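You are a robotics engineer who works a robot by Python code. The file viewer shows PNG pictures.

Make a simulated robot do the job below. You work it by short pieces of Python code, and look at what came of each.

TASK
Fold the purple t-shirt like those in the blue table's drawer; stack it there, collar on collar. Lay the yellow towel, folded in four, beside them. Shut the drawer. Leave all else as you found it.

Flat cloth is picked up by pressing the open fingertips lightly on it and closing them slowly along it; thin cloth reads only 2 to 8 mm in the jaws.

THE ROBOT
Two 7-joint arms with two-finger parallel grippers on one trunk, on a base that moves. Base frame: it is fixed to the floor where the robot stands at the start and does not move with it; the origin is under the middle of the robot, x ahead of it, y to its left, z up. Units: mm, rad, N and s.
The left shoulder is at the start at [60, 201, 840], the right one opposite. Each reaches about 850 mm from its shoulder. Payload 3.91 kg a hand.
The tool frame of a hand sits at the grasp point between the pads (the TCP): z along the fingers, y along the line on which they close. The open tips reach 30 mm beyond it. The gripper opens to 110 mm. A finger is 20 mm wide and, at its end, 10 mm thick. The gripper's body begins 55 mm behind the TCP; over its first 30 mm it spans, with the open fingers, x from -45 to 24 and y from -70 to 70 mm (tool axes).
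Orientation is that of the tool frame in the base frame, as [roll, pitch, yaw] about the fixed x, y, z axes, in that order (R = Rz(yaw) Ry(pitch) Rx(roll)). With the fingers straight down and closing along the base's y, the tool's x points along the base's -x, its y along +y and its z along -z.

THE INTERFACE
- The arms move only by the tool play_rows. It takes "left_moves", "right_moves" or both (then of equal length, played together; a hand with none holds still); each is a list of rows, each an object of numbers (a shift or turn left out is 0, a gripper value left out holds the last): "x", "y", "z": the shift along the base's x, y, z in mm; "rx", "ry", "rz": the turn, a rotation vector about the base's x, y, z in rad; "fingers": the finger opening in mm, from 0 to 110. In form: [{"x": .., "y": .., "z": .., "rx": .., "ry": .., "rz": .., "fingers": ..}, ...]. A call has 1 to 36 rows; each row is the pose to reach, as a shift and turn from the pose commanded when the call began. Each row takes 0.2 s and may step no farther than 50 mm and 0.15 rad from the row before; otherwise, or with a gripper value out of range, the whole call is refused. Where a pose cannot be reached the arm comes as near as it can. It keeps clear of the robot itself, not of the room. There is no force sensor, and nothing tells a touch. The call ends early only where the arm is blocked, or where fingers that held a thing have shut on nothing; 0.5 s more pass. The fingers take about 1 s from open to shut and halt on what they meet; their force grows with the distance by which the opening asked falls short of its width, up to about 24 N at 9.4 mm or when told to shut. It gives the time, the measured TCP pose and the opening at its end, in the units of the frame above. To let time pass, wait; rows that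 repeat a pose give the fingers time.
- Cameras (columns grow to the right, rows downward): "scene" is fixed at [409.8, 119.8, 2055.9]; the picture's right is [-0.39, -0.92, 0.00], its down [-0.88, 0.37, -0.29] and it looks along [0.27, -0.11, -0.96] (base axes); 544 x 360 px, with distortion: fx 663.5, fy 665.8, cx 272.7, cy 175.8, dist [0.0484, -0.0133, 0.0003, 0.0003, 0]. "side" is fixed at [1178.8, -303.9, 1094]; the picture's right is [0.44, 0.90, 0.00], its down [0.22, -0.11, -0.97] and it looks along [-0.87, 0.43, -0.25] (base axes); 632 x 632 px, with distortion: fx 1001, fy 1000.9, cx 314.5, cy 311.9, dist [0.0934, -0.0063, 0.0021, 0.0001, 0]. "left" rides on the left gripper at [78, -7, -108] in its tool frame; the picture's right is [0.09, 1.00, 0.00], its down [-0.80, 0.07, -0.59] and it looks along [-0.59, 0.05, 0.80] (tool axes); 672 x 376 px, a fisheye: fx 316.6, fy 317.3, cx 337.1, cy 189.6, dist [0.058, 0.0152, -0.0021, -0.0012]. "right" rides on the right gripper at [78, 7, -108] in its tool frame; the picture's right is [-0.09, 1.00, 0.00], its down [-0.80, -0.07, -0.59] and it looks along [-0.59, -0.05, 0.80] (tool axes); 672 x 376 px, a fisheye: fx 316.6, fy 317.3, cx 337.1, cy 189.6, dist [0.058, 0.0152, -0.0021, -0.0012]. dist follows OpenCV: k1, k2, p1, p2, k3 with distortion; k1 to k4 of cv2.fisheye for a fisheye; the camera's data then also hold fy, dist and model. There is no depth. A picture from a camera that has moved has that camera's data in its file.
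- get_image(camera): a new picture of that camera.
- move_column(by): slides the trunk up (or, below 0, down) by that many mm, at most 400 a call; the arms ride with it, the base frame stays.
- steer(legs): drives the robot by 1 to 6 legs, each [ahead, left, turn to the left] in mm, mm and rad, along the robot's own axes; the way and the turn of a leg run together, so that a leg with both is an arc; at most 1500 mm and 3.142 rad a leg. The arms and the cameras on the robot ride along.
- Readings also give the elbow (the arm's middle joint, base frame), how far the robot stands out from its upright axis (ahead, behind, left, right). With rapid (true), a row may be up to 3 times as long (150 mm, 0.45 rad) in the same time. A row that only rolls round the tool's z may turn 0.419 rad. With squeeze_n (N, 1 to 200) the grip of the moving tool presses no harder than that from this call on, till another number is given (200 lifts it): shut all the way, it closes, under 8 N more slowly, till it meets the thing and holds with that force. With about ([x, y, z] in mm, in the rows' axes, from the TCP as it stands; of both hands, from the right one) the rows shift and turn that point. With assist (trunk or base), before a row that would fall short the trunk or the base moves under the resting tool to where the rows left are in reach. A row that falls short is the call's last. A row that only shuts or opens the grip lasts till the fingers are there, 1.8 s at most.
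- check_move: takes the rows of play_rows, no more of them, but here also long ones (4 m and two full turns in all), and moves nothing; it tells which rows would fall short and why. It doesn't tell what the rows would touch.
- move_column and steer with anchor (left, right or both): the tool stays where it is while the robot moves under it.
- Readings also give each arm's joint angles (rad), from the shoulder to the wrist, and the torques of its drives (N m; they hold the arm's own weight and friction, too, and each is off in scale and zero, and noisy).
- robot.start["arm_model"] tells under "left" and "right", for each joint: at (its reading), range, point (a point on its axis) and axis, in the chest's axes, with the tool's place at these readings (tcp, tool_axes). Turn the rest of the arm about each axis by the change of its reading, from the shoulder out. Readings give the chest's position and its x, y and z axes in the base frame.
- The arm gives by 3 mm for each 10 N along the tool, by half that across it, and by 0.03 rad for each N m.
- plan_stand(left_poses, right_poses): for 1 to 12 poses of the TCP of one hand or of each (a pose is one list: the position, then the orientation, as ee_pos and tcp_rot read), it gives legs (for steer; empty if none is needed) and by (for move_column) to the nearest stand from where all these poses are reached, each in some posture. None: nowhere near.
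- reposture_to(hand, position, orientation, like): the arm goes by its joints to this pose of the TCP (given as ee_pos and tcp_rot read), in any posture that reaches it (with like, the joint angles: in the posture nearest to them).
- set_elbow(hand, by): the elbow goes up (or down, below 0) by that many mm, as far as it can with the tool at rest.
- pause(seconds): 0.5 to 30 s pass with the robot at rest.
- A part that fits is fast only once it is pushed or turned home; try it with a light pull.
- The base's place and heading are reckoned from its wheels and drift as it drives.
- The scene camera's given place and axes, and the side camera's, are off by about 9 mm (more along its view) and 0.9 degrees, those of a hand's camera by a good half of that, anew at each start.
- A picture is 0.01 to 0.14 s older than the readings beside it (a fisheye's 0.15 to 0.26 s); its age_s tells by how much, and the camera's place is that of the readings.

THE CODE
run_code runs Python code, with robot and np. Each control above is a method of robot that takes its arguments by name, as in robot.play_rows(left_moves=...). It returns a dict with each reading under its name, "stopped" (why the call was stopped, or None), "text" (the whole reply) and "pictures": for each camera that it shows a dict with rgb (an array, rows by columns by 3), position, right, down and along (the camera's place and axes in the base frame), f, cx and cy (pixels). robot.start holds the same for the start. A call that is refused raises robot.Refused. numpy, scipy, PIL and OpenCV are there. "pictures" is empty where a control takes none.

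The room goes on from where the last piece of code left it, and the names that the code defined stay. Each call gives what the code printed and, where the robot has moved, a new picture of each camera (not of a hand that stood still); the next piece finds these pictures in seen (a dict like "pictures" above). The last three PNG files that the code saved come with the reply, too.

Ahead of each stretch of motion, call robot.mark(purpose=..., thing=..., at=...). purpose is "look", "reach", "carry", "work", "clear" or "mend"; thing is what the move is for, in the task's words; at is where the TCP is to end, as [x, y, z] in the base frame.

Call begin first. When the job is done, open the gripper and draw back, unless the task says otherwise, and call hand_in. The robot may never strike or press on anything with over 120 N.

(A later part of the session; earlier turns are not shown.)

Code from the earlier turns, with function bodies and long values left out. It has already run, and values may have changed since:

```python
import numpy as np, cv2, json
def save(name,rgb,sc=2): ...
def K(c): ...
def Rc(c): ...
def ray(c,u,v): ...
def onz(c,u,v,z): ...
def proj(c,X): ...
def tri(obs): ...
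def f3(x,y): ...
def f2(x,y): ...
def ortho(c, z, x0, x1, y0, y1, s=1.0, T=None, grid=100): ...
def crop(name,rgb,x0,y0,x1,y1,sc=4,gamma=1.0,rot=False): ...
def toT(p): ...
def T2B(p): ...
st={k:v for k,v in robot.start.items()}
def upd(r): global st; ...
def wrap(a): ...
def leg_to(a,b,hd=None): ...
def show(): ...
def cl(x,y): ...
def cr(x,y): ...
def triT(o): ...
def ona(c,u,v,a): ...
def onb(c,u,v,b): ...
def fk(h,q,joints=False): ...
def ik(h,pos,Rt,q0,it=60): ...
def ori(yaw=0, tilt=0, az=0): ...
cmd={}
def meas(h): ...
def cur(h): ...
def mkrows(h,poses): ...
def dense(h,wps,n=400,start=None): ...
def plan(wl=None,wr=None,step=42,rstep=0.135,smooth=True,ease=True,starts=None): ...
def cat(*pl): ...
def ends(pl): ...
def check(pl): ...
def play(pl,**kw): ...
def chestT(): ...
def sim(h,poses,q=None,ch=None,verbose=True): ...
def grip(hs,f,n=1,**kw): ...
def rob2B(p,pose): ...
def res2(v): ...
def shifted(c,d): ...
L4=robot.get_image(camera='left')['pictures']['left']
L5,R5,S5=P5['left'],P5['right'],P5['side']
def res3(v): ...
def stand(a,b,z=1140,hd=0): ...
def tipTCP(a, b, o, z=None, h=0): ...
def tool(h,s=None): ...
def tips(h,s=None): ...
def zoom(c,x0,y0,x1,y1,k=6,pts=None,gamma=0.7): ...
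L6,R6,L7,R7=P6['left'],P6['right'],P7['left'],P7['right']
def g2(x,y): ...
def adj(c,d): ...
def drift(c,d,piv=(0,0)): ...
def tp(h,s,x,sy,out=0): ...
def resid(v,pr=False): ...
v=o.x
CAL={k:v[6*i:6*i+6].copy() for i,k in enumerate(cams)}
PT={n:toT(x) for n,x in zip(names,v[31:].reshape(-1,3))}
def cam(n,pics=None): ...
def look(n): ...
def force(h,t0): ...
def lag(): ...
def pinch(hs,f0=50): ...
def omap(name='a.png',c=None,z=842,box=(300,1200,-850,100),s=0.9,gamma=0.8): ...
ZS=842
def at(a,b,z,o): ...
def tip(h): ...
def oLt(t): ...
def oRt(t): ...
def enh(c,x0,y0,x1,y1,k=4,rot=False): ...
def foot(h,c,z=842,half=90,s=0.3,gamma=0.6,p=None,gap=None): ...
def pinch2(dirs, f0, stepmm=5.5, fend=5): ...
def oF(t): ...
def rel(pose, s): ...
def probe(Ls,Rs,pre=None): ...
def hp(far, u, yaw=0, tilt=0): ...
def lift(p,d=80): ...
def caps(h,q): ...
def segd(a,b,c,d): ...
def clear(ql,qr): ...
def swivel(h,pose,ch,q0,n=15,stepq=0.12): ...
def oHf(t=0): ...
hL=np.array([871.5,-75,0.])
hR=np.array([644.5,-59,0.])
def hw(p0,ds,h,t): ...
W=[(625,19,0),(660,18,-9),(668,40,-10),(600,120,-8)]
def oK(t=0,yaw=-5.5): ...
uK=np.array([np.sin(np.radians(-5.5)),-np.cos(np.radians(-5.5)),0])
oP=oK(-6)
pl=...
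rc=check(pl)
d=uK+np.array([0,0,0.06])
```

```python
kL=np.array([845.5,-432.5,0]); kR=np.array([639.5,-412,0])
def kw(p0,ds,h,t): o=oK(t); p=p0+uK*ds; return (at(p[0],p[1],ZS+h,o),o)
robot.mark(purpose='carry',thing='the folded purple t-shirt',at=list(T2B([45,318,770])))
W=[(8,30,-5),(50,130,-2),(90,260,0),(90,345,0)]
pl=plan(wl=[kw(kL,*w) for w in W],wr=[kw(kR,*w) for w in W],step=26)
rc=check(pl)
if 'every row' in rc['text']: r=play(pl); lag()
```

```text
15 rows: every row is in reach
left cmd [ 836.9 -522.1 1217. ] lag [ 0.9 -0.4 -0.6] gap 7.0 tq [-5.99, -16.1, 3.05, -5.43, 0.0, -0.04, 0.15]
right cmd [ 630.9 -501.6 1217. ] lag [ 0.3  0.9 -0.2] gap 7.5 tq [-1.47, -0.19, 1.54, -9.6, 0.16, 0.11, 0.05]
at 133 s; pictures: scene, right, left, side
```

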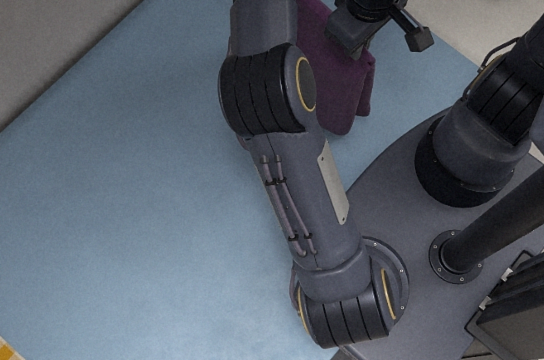

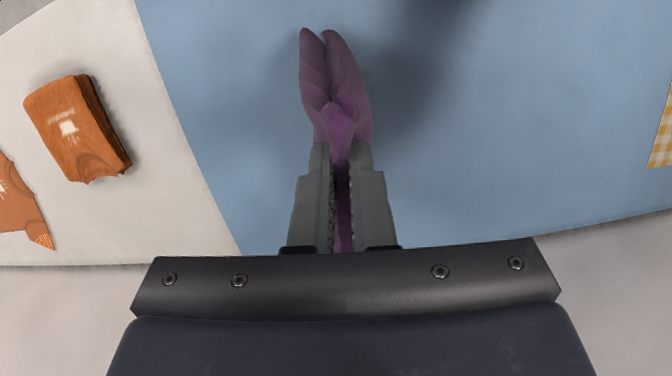

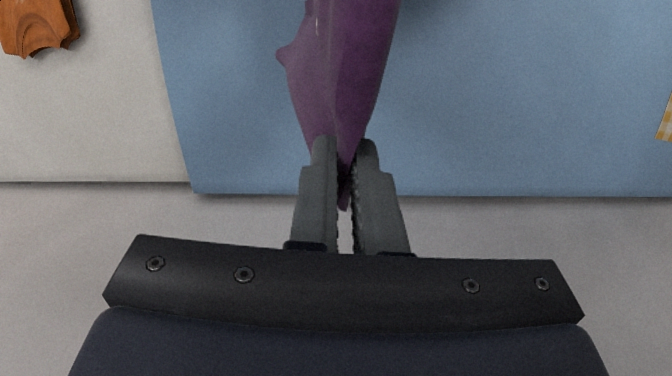

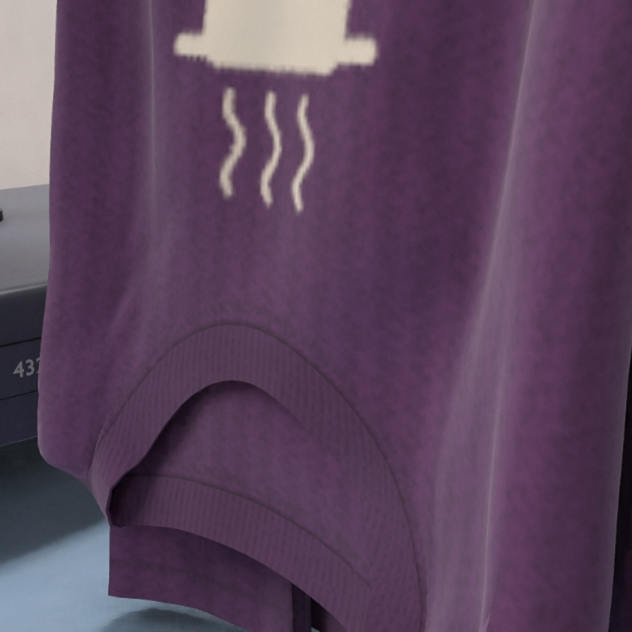

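```python
S9=cam('side'); R9=cam('right')
print('collar tip',onb(S9,112,525,-525).round(),'hem corner',onb(S9,108,595,-500).round(),'shoulder',onb(S9,42,458,-518).round())
print('hem corner tri',triT([(S9,108,595),(R9,326,30)]),'shoulder tri',triT([(S9,42,458),(R9,304,28)]))
def pair(c,yaw,z,sep=207,tilt=0):
    # yaw of the tools; the left hand lies along the tool's -x from the centre
    o=ori(yaw,tilt,90+yaw); v=np.array([np.cos(np.radians(yaw)),np.sin(np.radians(yaw))])*sep/2
    return (at(c[0]+v[0],c[1]+v[1],z,o),o),(at(c[0]-v[0],c[1]-v[1],z,o),o)
c0=np.array([733.9,-511.9]); c1=np.array([760,-415.])
W=[pair(c0+(c1-c0)*k,-5.5+95.5*k,1187) for k in(.25,.5,.75,1)]
pl=plan(wl=[w[0] for w in W],wr=[w[1] for w in W],step=30,rstep=0.085)
rc=check(pl)
if 'every row' in rc['text']: r=play(pl); lag(); show()
```

```text
collar tip [ 624. -525.  892.] hem corner [ 589. -500.  833.] shoulder [ 568. -518.  905.]
hem corner tri (array([ 614.3, -518.3,  851.9]), [1.9, 1.9]) shoulder tri (array([ 597.8, -539.1,  920.4]), [0.5, 0.5])
21 rows: every row is in reach
left cmd [ 760.  -311.5 1217. ] lag [ 0.9 -0.6  0.2] gap 6.7 tq [-3.44, -6.87, 2.37, -6.19, -0.02, 0.09, 0.12]
right cmd [ 760.  -518.5 1217. ] lag [-0.1 -0.1  0.9] gap 7.2 tq [-2.57, -6.18, 0.38, -10.22, -0.06, 0.06, -0.07]
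t 138.4 base [ 350.6 -415.5] hd -0.006 chest z 1140.4 out [460.0, 290.0, 330.0, 300.0]
left [ 760.9 -312.1 1217.2] z [-0. -0. -1.] y [-1. -0.  0.] gap 6.7 elb [ 494. -154. 1463.] q [-0.581, 0.29, -0.108, 1.581, -0.281, 1.443, 2.112]
right [ 759.9 -518.6 1217.9] z [-0.  0. -1.] y [-1.  0.  0.] gap 7.2 elb [ 470. -629. 1473.] q [-1.061, 0.361, -0.733, 1.58, -0.091, 1.408, -1.204]
at 139 s; pictures: scene, right, left, side
```

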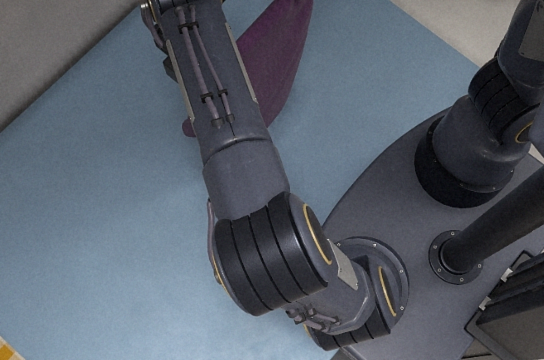

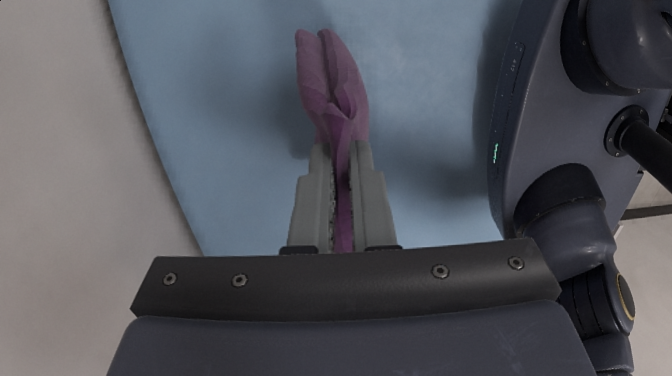

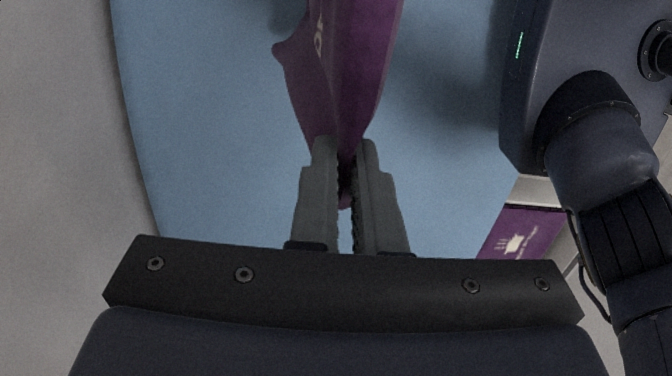

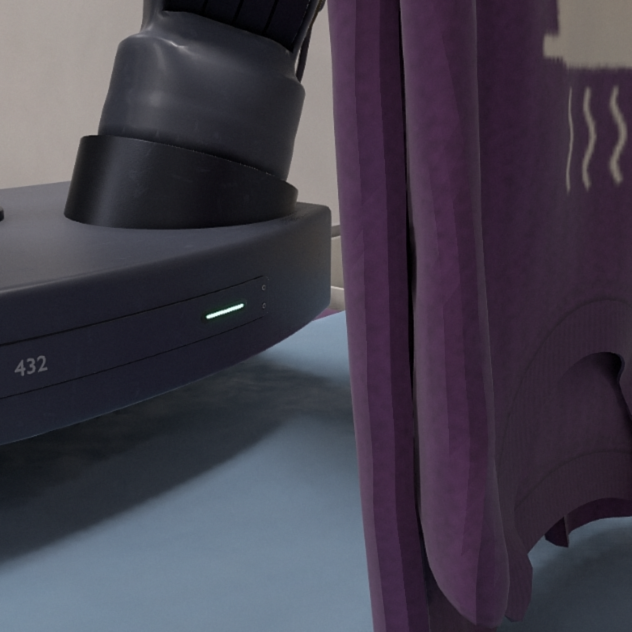

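```python
Dr=v[24:30].reshape(2,3)
L5c=drift(adj(L5,CAL['left']),Dr[1]); L4c=drift(adj(L4,CAL['left']),Dr[1]); R5c=drift(adj(R5,CAL['right']),Dr[1]); L7c=adj(L7,CAL['left']); S5c=adj(S5,CAL['side'])
print('collar tip left',triT([(L5c,*f2(518,290)),(L7c,*f2(1308,214))]))
print('collar tip right z',toT(onz(L7c,*f2(1176,178),712)).round())
print('panel top right',triT([(L5c,*f2(232,8)),(S5c,79,281)]))
print('side wall top right front',triT([(L5c,*f2(252,14)),(S5c,88,293)]),'left',triT([(L5c,*f2(822,20)),(S5c,384,228)]))
print('divider top',triT([(L5c,*f2(580,3)),(S5c,293,280)]))
print('floor back corner left',triT([(L5c,*f2(757,322)),(R5c,351,135)]))
print('divider back top',triT([(L5c,*f2(578,322)),(R5c,331,45)]))
omap('a.png',L5c,z=714,box=(-100,500,-100,700),s=0.7)
save('b.png',zoom(R5,290,0,560,260,4),1)
S9=cam('side'); R9=cam('right')
print('shoulder',triT([(S9,488,627),(R9,301,30)]))
```

```text
collar tip left (array([367.9, 285. , 702.6]), [1.0, 1.0])
collar tip right z [372. 131. 712.]
panel top right (array([-37. , -11.6, 801.1]), [2.1, 2.1])
side wall top right front (array([-28.7,  -1. , 783.7]), [1.6, 1.6]) left (array([-21.7, 635.3, 778.2]), [2.1, 2.1])
divider top (array([-15.5, 377.4, 734.3]), [3.6, 3.6])
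floor back corner left (array([410. , 629.3, 683.4]), [1.9, 1.9])
divider back top (array([395.4, 374. , 734.3]), [0.2, 0.2])
shoulder (array([ 808. , -543.7,  926. ]), [5.1, 5.1])
at 139 s; pictures: a.png, b.png
```

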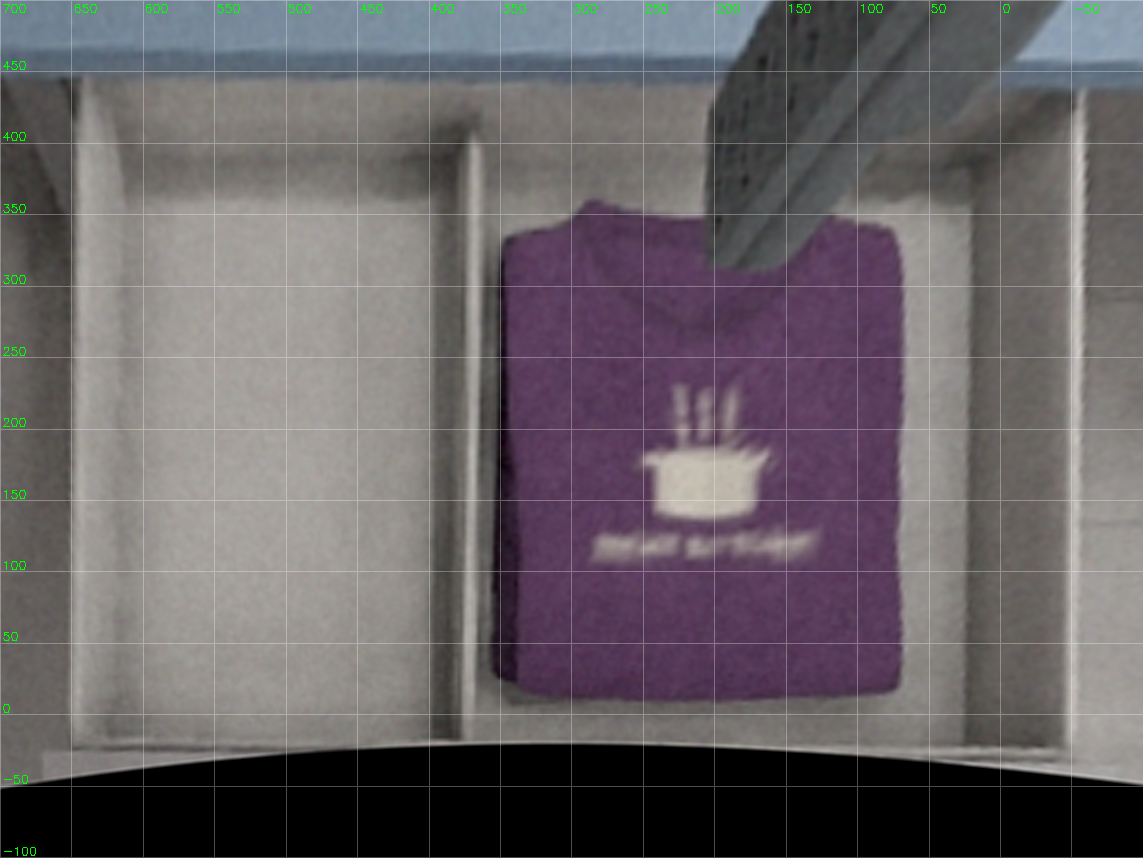

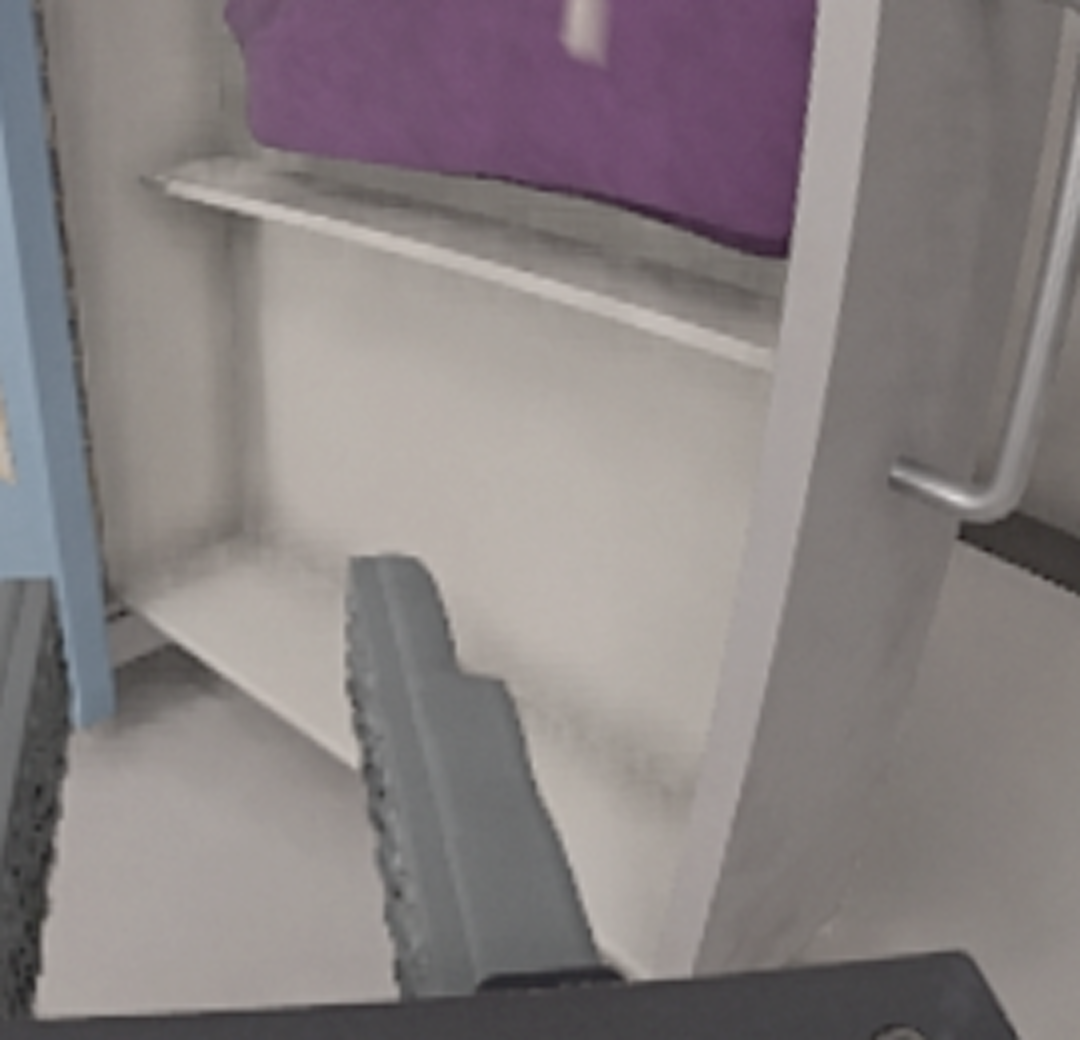

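```python
x,y,h=st['robot x, y, heading']; c=toT([x,y])
def rleg(da,db):
    d=T2B([da,db]); return [float(np.cos(h)*d[0]+np.sin(h)*d[1]),float(-np.sin(h)*d[0]+np.cos(h)*d[1]),0.]
legs=[rleg(-60-c[0],-230-c[1]),rleg(-255+60,207+230)]; print(legs)
r=upd(robot.steer(legs=legs)); cmd.clear(); show()
```

```text
[[-411.6893575029259, 183.0104739269853, 0.0], [-197.64416968536074, 435.81048884737083, 0.0]]
t 144.6 base [-242.4  198.5] hd -0.019 chest z 1140.4 out [460.0, 290.0, 340.0, 300.0]
left [ 166.8  300.4 1216.9] z [-0.  0. -1.] y [-1.    0.01  0.  ] gap 6.7 elb [ -97.  463. 1463.] q [-0.581, 0.29, -0.108, 1.583, -0.281, 1.443, 2.112]
right [ 162.1   93.9 1217.2] z [ 0.  0. -1.] y [-1.    0.02 -0.  ] gap 7.2 elb [-130.  -11. 1473.] q [-1.061, 0.361, -0.733, 1.583, -0.091, 1.407, -1.203]
at 145 s; pictures: scene, right, left, side
```

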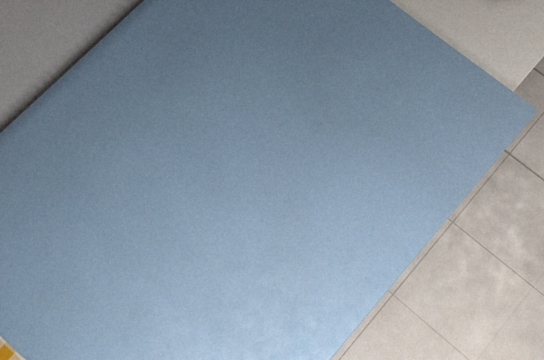

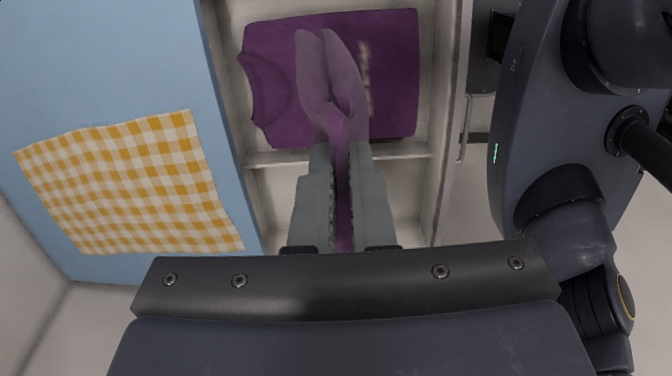

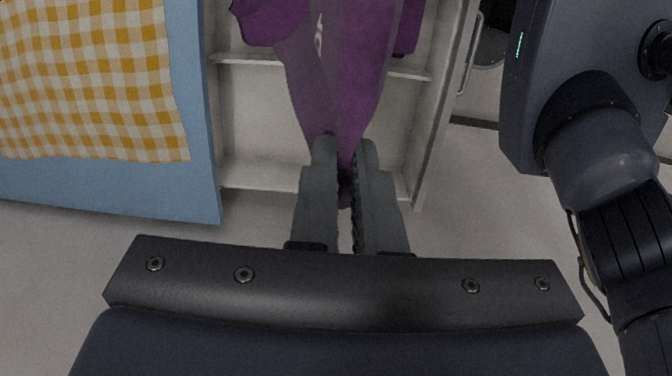

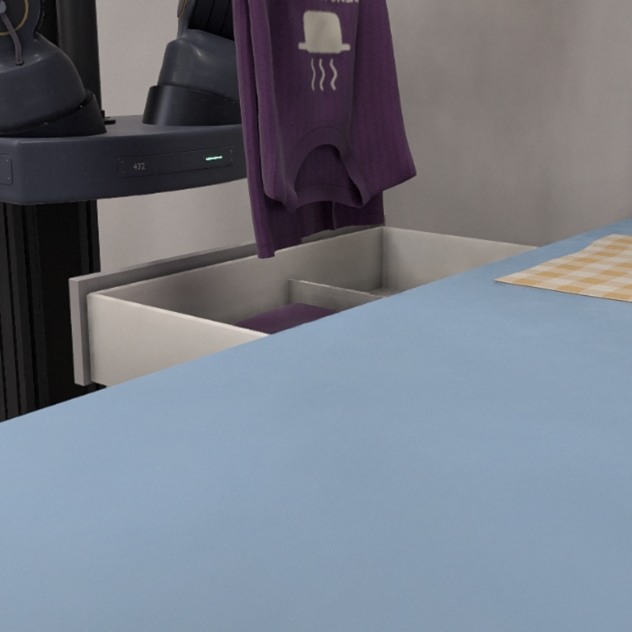

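```python
R10,L10,S10=cam('right'),cam('left'),cam('side')
omap('a.png',R10,z=708,box=(-100,500,-50,700),s=0.7)
save('b.png',np.hstack([zoom(R10,200,0,480,190,3),zoom(L10,200,0,480,190,3)]),1)
save('c.png',zoom(S10,220,60,440,280,5),1)
print('towel corners',triT([(R10,245,249),(L10,191,162)]),toT(onz(R10,190,109,841)).round(),toT(onz(R10,13,152,841)).round(),PT['tw1'].round(),PT['tw2'].round())
print('edge',[toT(onz(R10,*p,840)).round() for p in((203,30),(222,140))],[toT(onz(L10,*p,840)).round() for p in((198,10),(219,220))])
```

```text
towel corners (array([428.3, 538. , 829.9]), [1.6, 1.6]) [427. 177. 841.] [956. 188. 841.] [432. 184. 839.] [421. 535. 839.]
edge [array([366.,  52., 840.]), array([386., 244., 840.])] [array([378., 263., 840.]), array([389., 673., 840.])]
at 145 s; pictures: a.png, b.png, c.png
```

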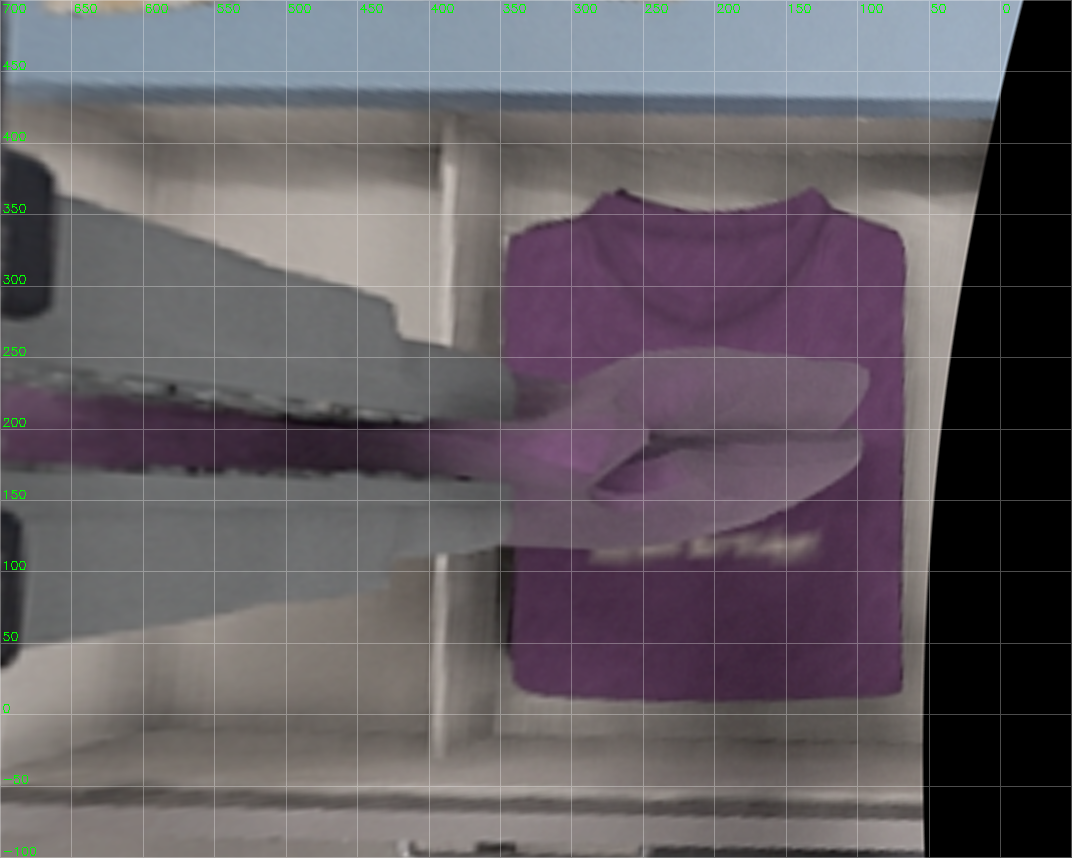

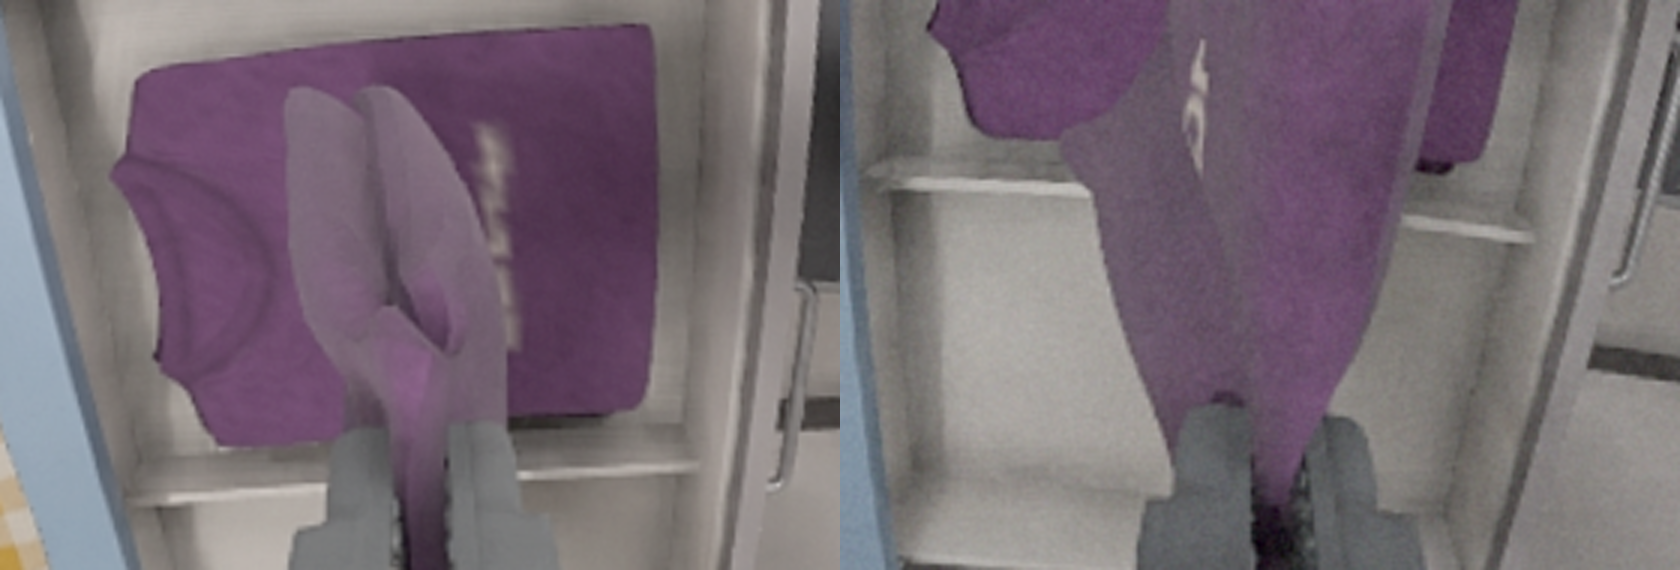

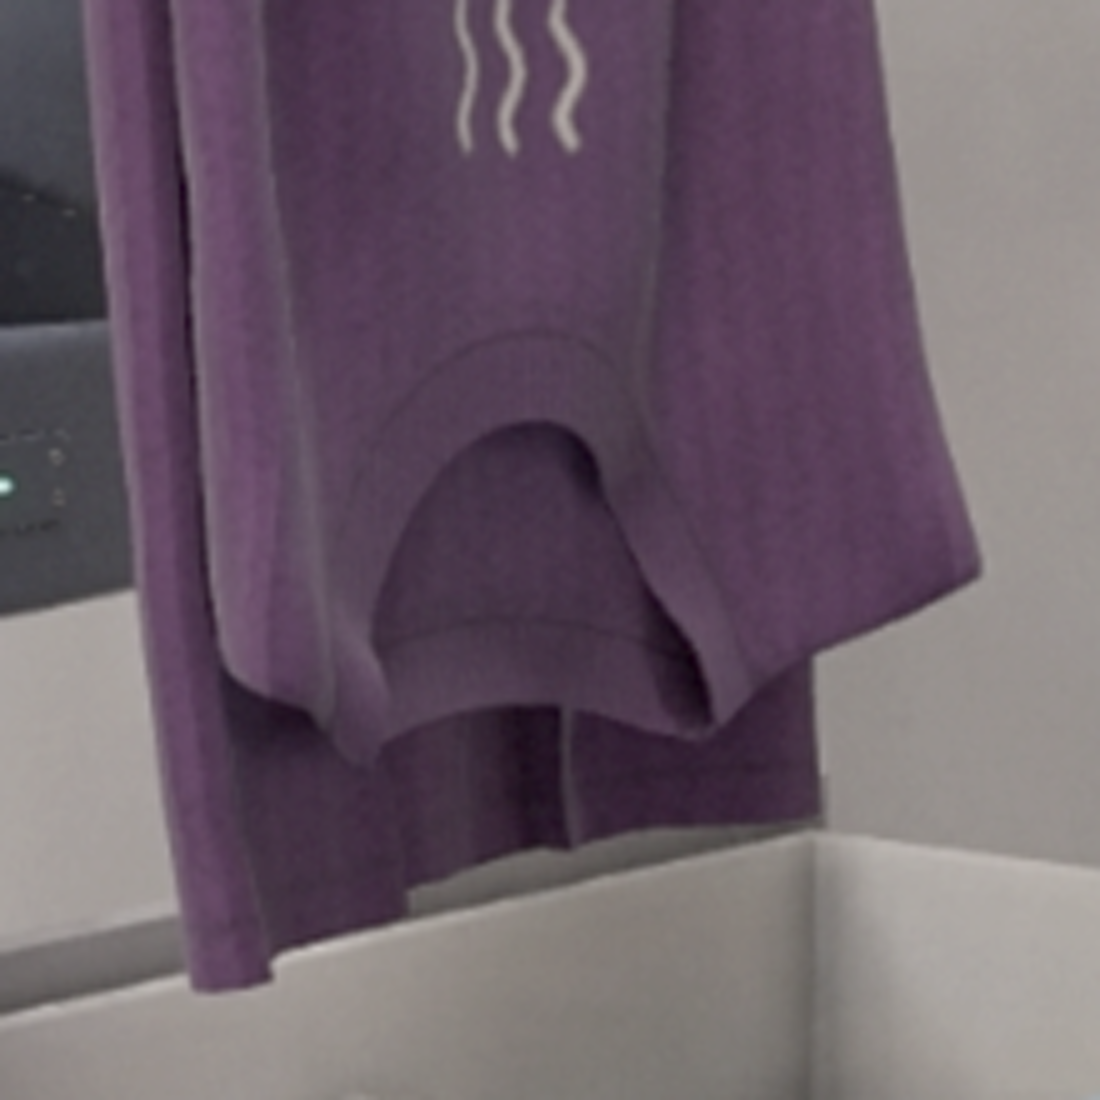

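```python
print('hem R',triT([(S10,266,258),(R10,326,29)]))
print('sh R',triT([(S10,270,198),(R10,300,29)]))
print('sh L',triT([(S10,416,175),(L10,274,47)]))
for a_ in (150,170,190): print(a_,'hem L',ona(S10,384,224,a_).round(),'collar tips',ona(S10,292,213,a_+15).round(),ona(S10,361,208,a_+15).round())
print(tip('left'),tip('right'))
def pr(a,z,t=0,b=207): 
    o=ori(90,t,0); return (at(a,b+103.5,z,o),o),(at(a,b-103.5,z,o),o)
W=[pr(330,1060),pr(310,1010),pr(200,880),pr(60,735,-5),pr(30,735,-5)]
pl=plan(wl=[w[0] for w in W],wr=[w[1] for w in W],step=40); rc=check(pl)
```

```text
hem R (array([182.6,  81.8, 845.3]), [4.8, 4.8])
sh R (array([208.1,  64.6, 921. ]), [1.1, 1.1])
sh L (array([247.7, 303.4, 926.7]), [1.9, 1.9])
150 hem L [150. 383. 841.] collar tips [165. 158. 887.] [165. 304. 875.]
170 hem L [170. 353. 848.] collar tips [185. 134. 893.] [185. 276. 881.]
190 hem L [190. 324. 854.] collar tips [205. 109. 898.] [205. 248. 887.]
[ 166.6  300.4 1186.9] [ 162.2   94.  1187.2]
19 rows: every row is in reach
at 146 s; pictures: scene, side
```

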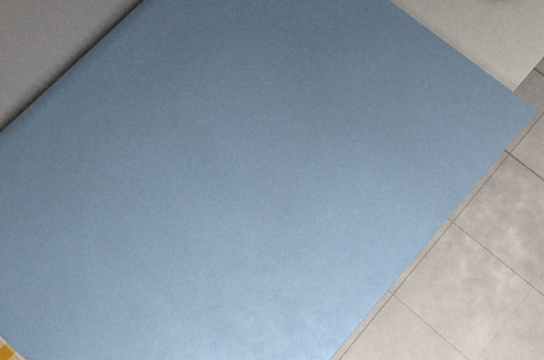

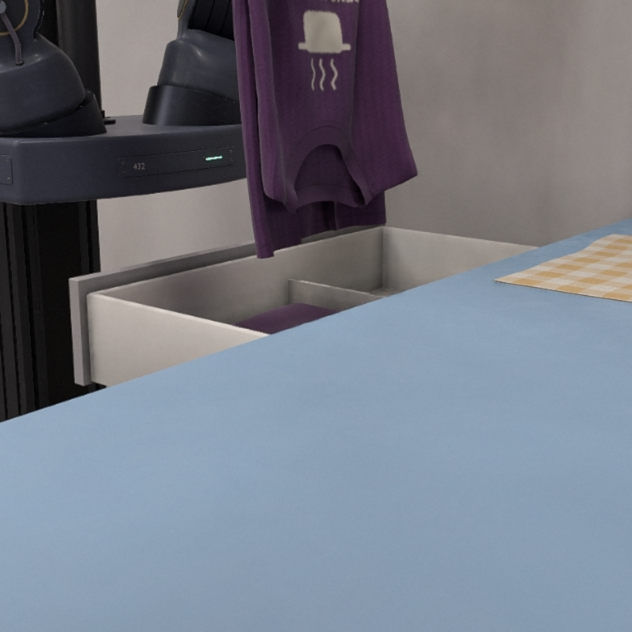

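```python
W=[pr(265,1135),pr(292,1090),pr(340,1056)]
pl=plan(wl=[w[0] for w in W],wr=[w[1] for w in W],step=24)
W=[pr(340,1052),pr(322,1030),pr(334,1003)]
pl=cat(pl,plan(wl=[w[0] for w in W],wr=[w[1] for w in W],step=10,starts=ends(pl),ease=False))
rc=check(pl)
if 'every row' in rc['text']: r=play(pl); lag()
R11,L11,S11=look('right'),look('left'),look('side')
save('b.png',np.hstack([zoom(R11,200,0,480,220,3),zoom(L11,200,0,480,220,3)]),1)
```

```text
18 rows: every row is in reach
left cmd [ 334.   310.5 1033. ] lag [-0.1 -0.4 -0.3] gap 6.7 tq [-6.14, -16.26, 2.06, -5.05, -0.06, -0.1, 0.16]
right cmd [ 334.   103.5 1033. ] lag [ 0.2 -0.4 -0.4] gap 7.2 tq [-4.93, -17.1, -0.75, -9.3, -0.07, 0.02, -0.07]
at 150 s; pictures: scene, right, left, side, b.png
```

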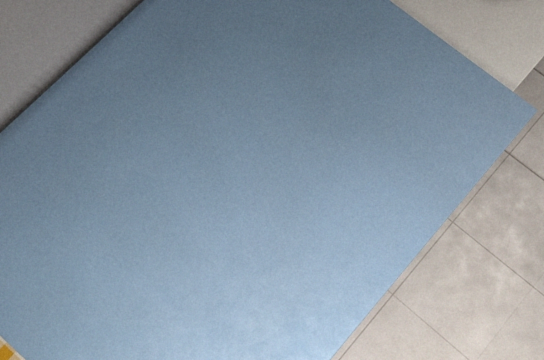

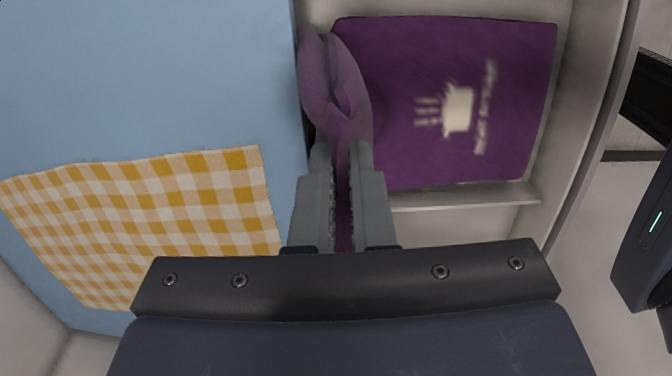

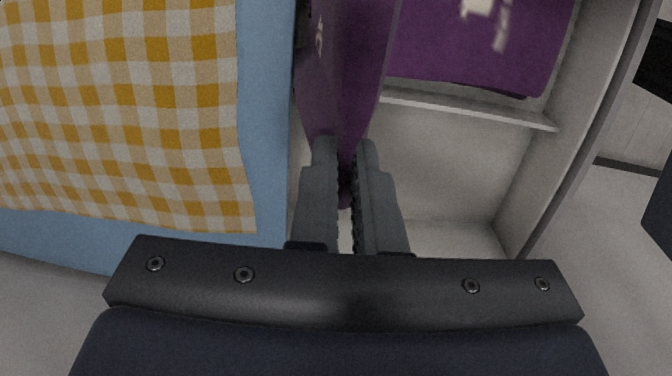

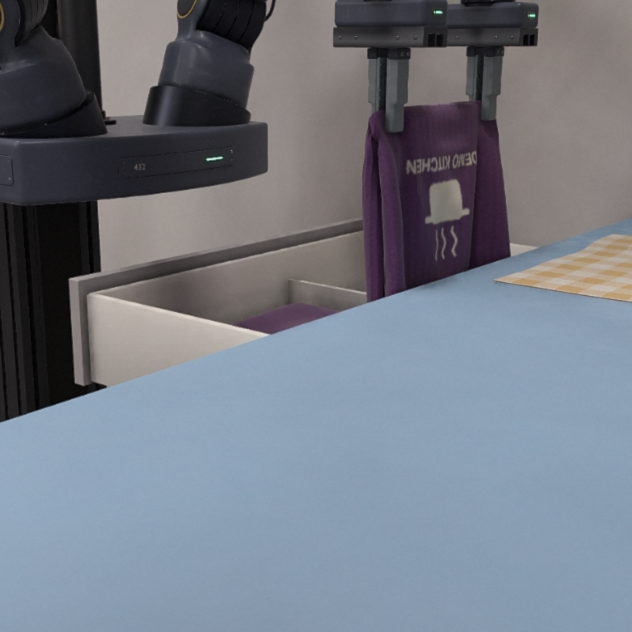

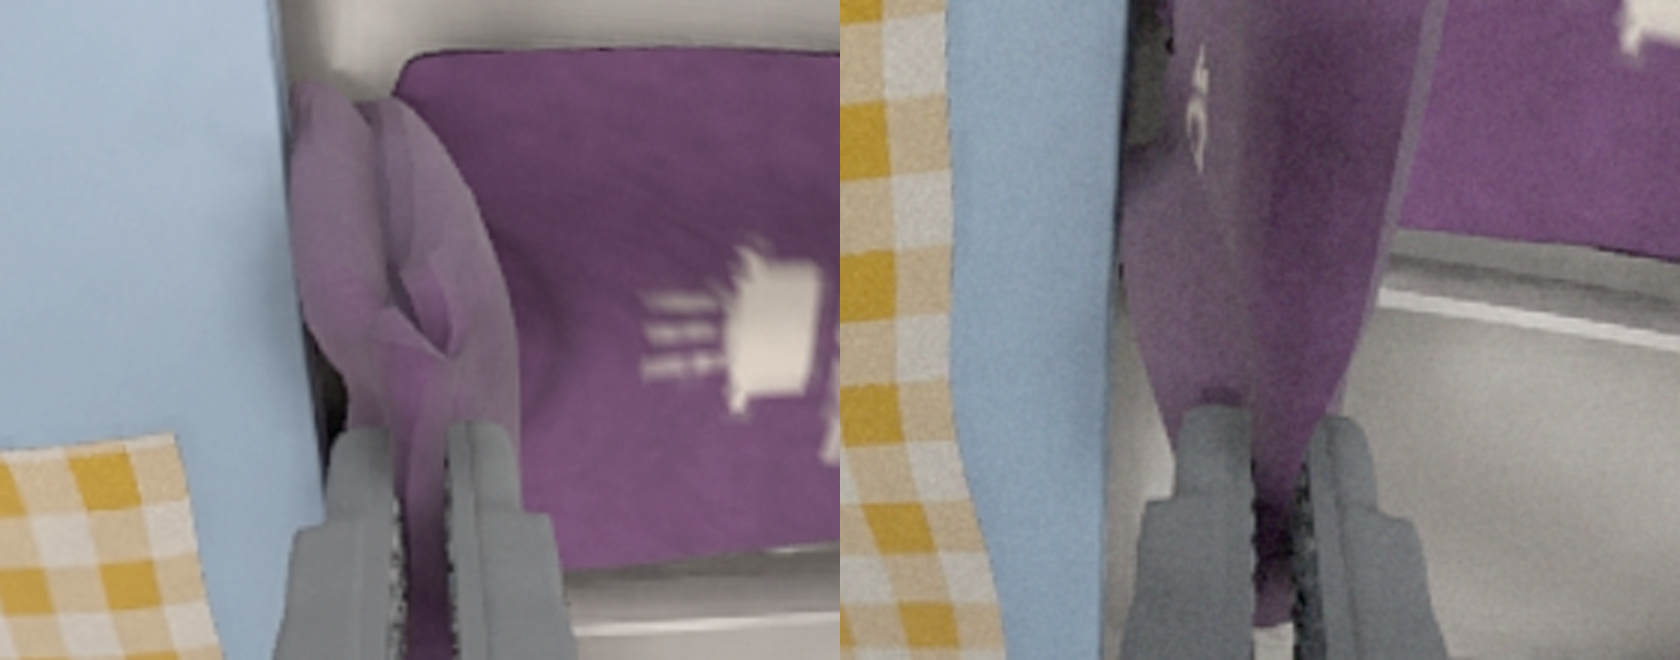

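```python
W=[pr(300,975),pr(235,905),pr(190,860)]
pl=plan(wl=[w[0] for w in W],wr=[w[1] for w in W],step=18)
rc=check(pl)
if 'every row' in rc['text']: r=play(pl); lag()
R11,L11,S11=look('right'),look('left'),look('side')
save('b.png',np.vstack([zoom(R11,60,0,480,260,3),zoom(L11,60,0,480,220,3)]),1)
omap('a.png',R11,z=722,box=(100,450,0,420),s=0.4,gamma=0.65)
```

```text
13 rows: every row is in reach
left cmd [190.  310.5 890. ] lag [ 0.  -1.1  0.3] gap 6.7 tq [-4.87, -12.64, 1.46, -2.31, 0.04, 0.1, 0.13]
right cmd [190.  103.5 890. ] lag [-0.2 -0.5  0.2] gap 7.2 tq [-3.95, -14.28, -0.4, -5.03, -0.08, 0.12, -0.07]
at 154 s; pictures: scene, right, left, side, b.png, a.png
```

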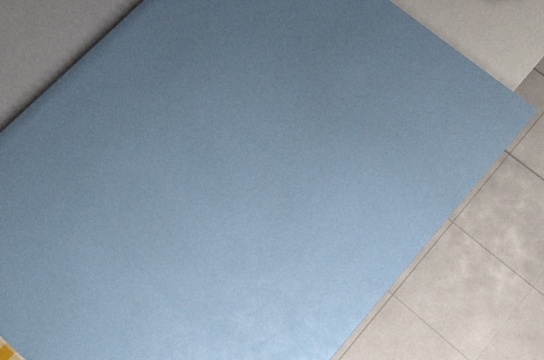

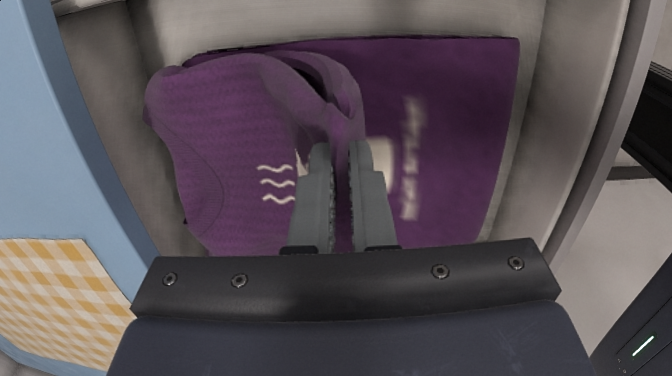

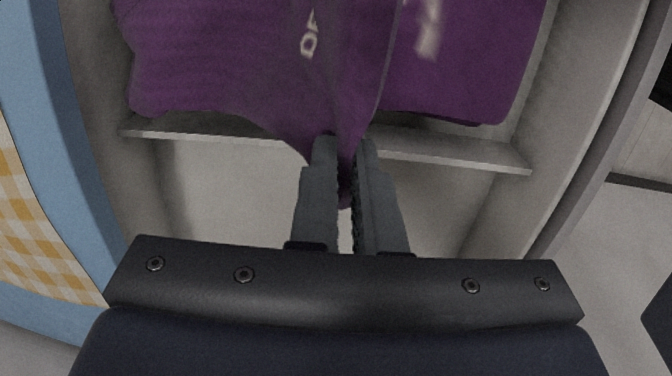

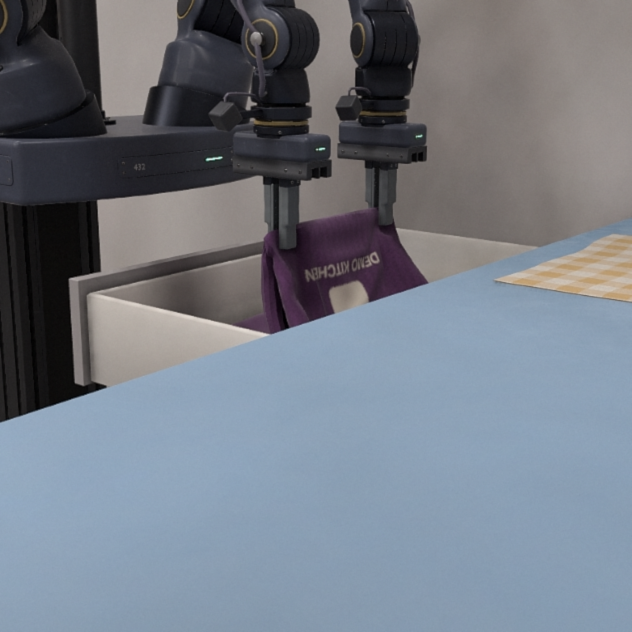

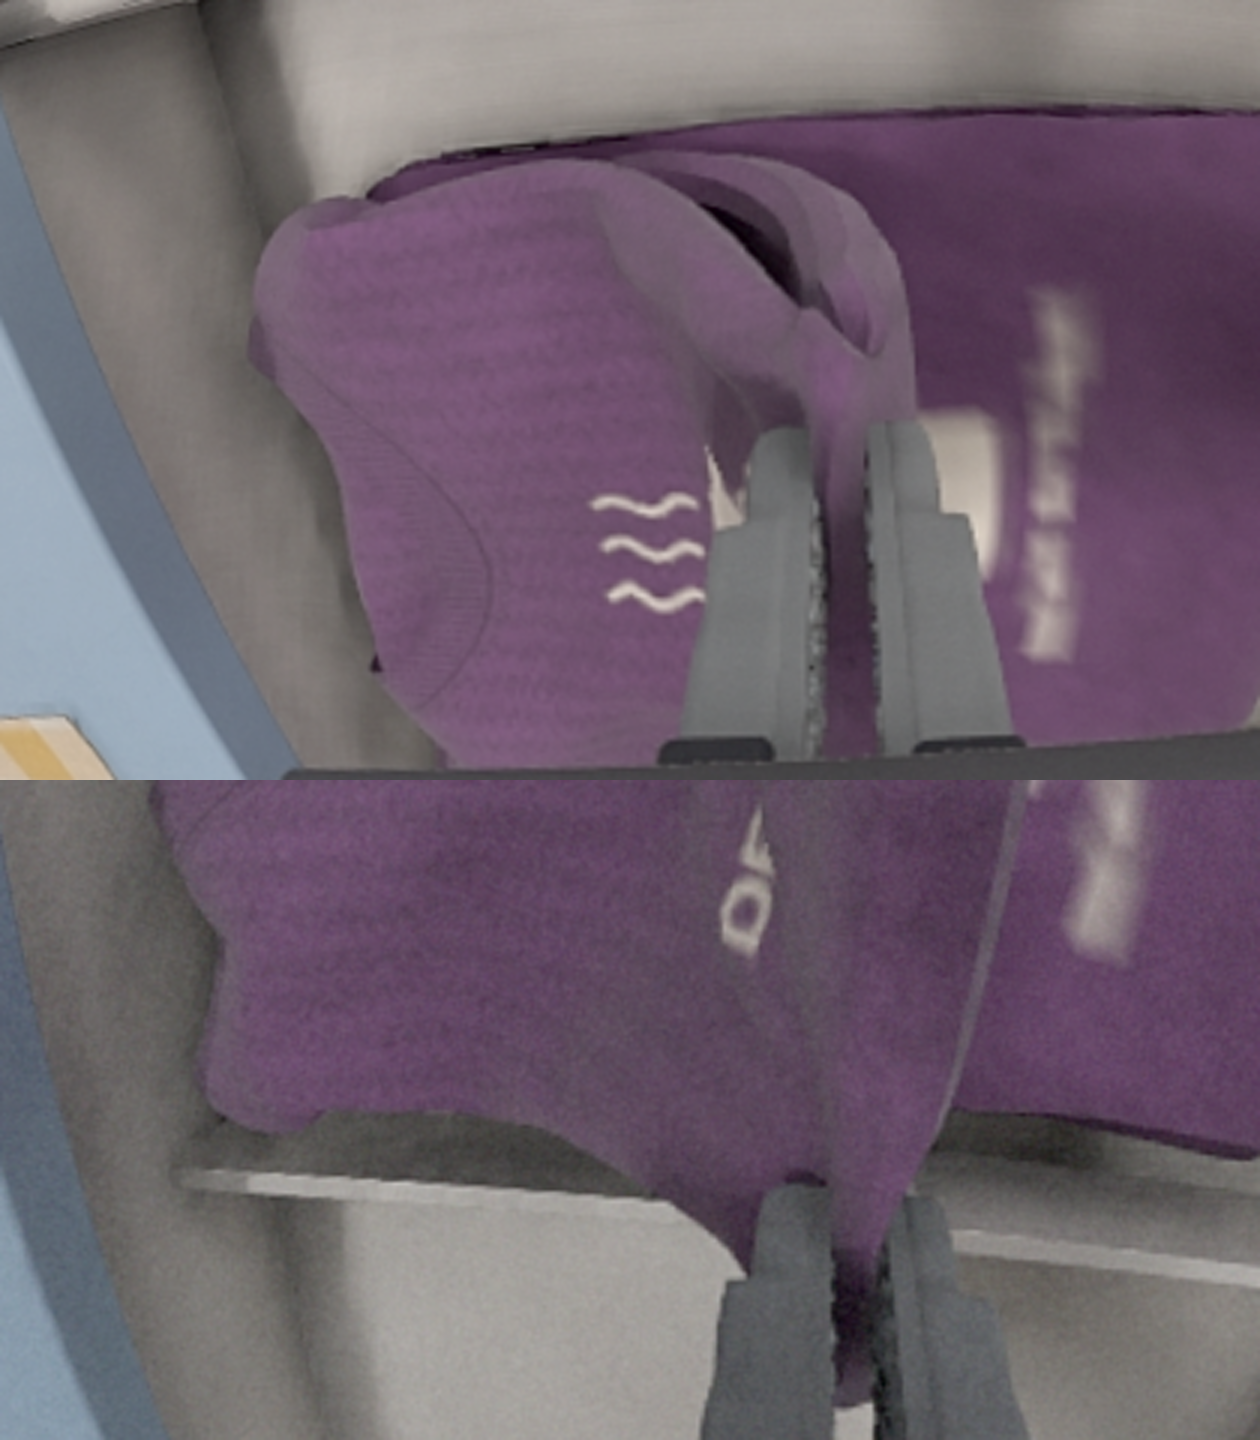

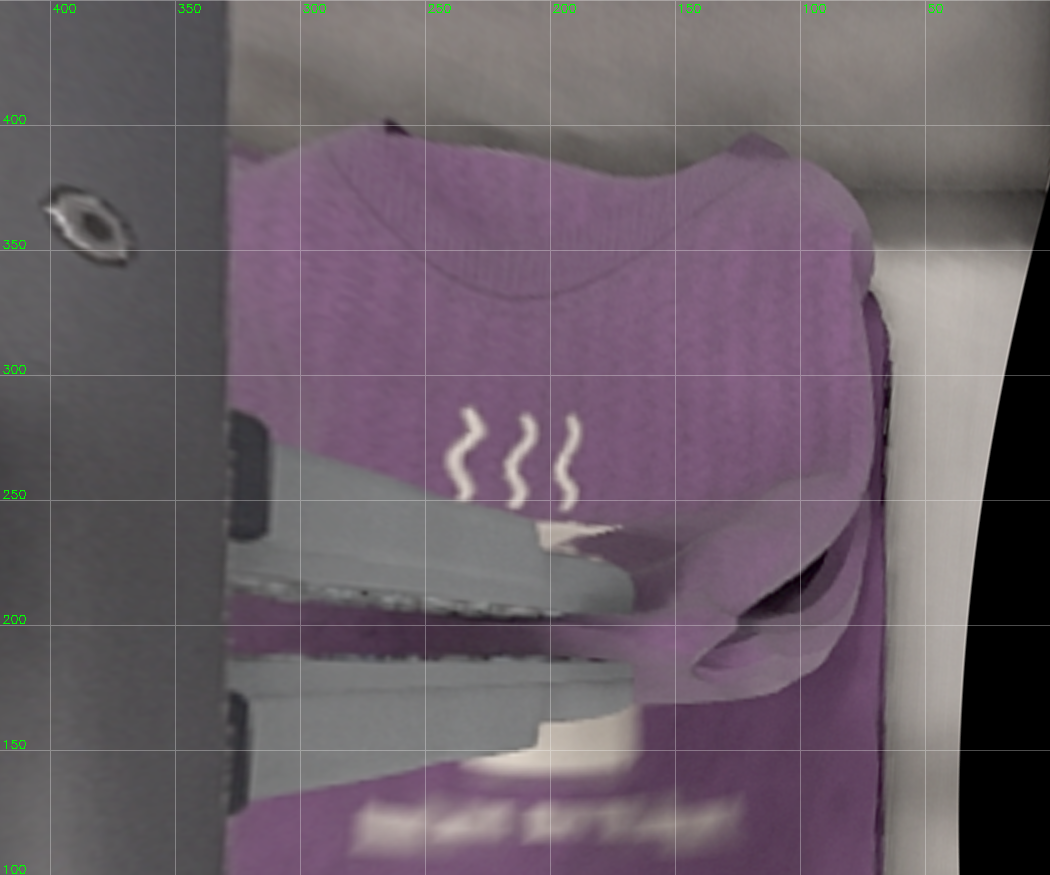

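```python
W=[pr(130,805,-1),pr(85,755,-3),pr(55,736,-4)]
pl=plan(wl=[w[0] for w in W],wr=[w[1] for w in W],step=15)
rc=check(pl)
if 'every row' in rc['text']: r=play(pl); lag()
R11,L11,S11=look('right'),look('left'),look('side')
save('b.png',np.vstack([zoom(R11,0,0,480,260,2.7),zoom(L11,0,0,480,260,2.7)]),1)
omap('a.png',R11,z=725,box=(-50,450,0,420),s=0.5,gamma=0.65)
```

```text
14 rows: every row is in reach
left cmd [ 57.1 310.5 765.9] lag [-0.  -0.6  1.2] gap 6.7 tq [-3.85, -10.76, 1.15, 2.3, 0.07, 0.45, 0.08]
right cmd [ 57.1 103.5 765.9] lag [-0.1 -0.3  0.9] gap 7.2 tq [-4.12, -12.8, 0.14, 2.71, 0.04, 0.35, -0.03]
at 157 s; pictures: scene, right, left, side, b.png, a.png
```

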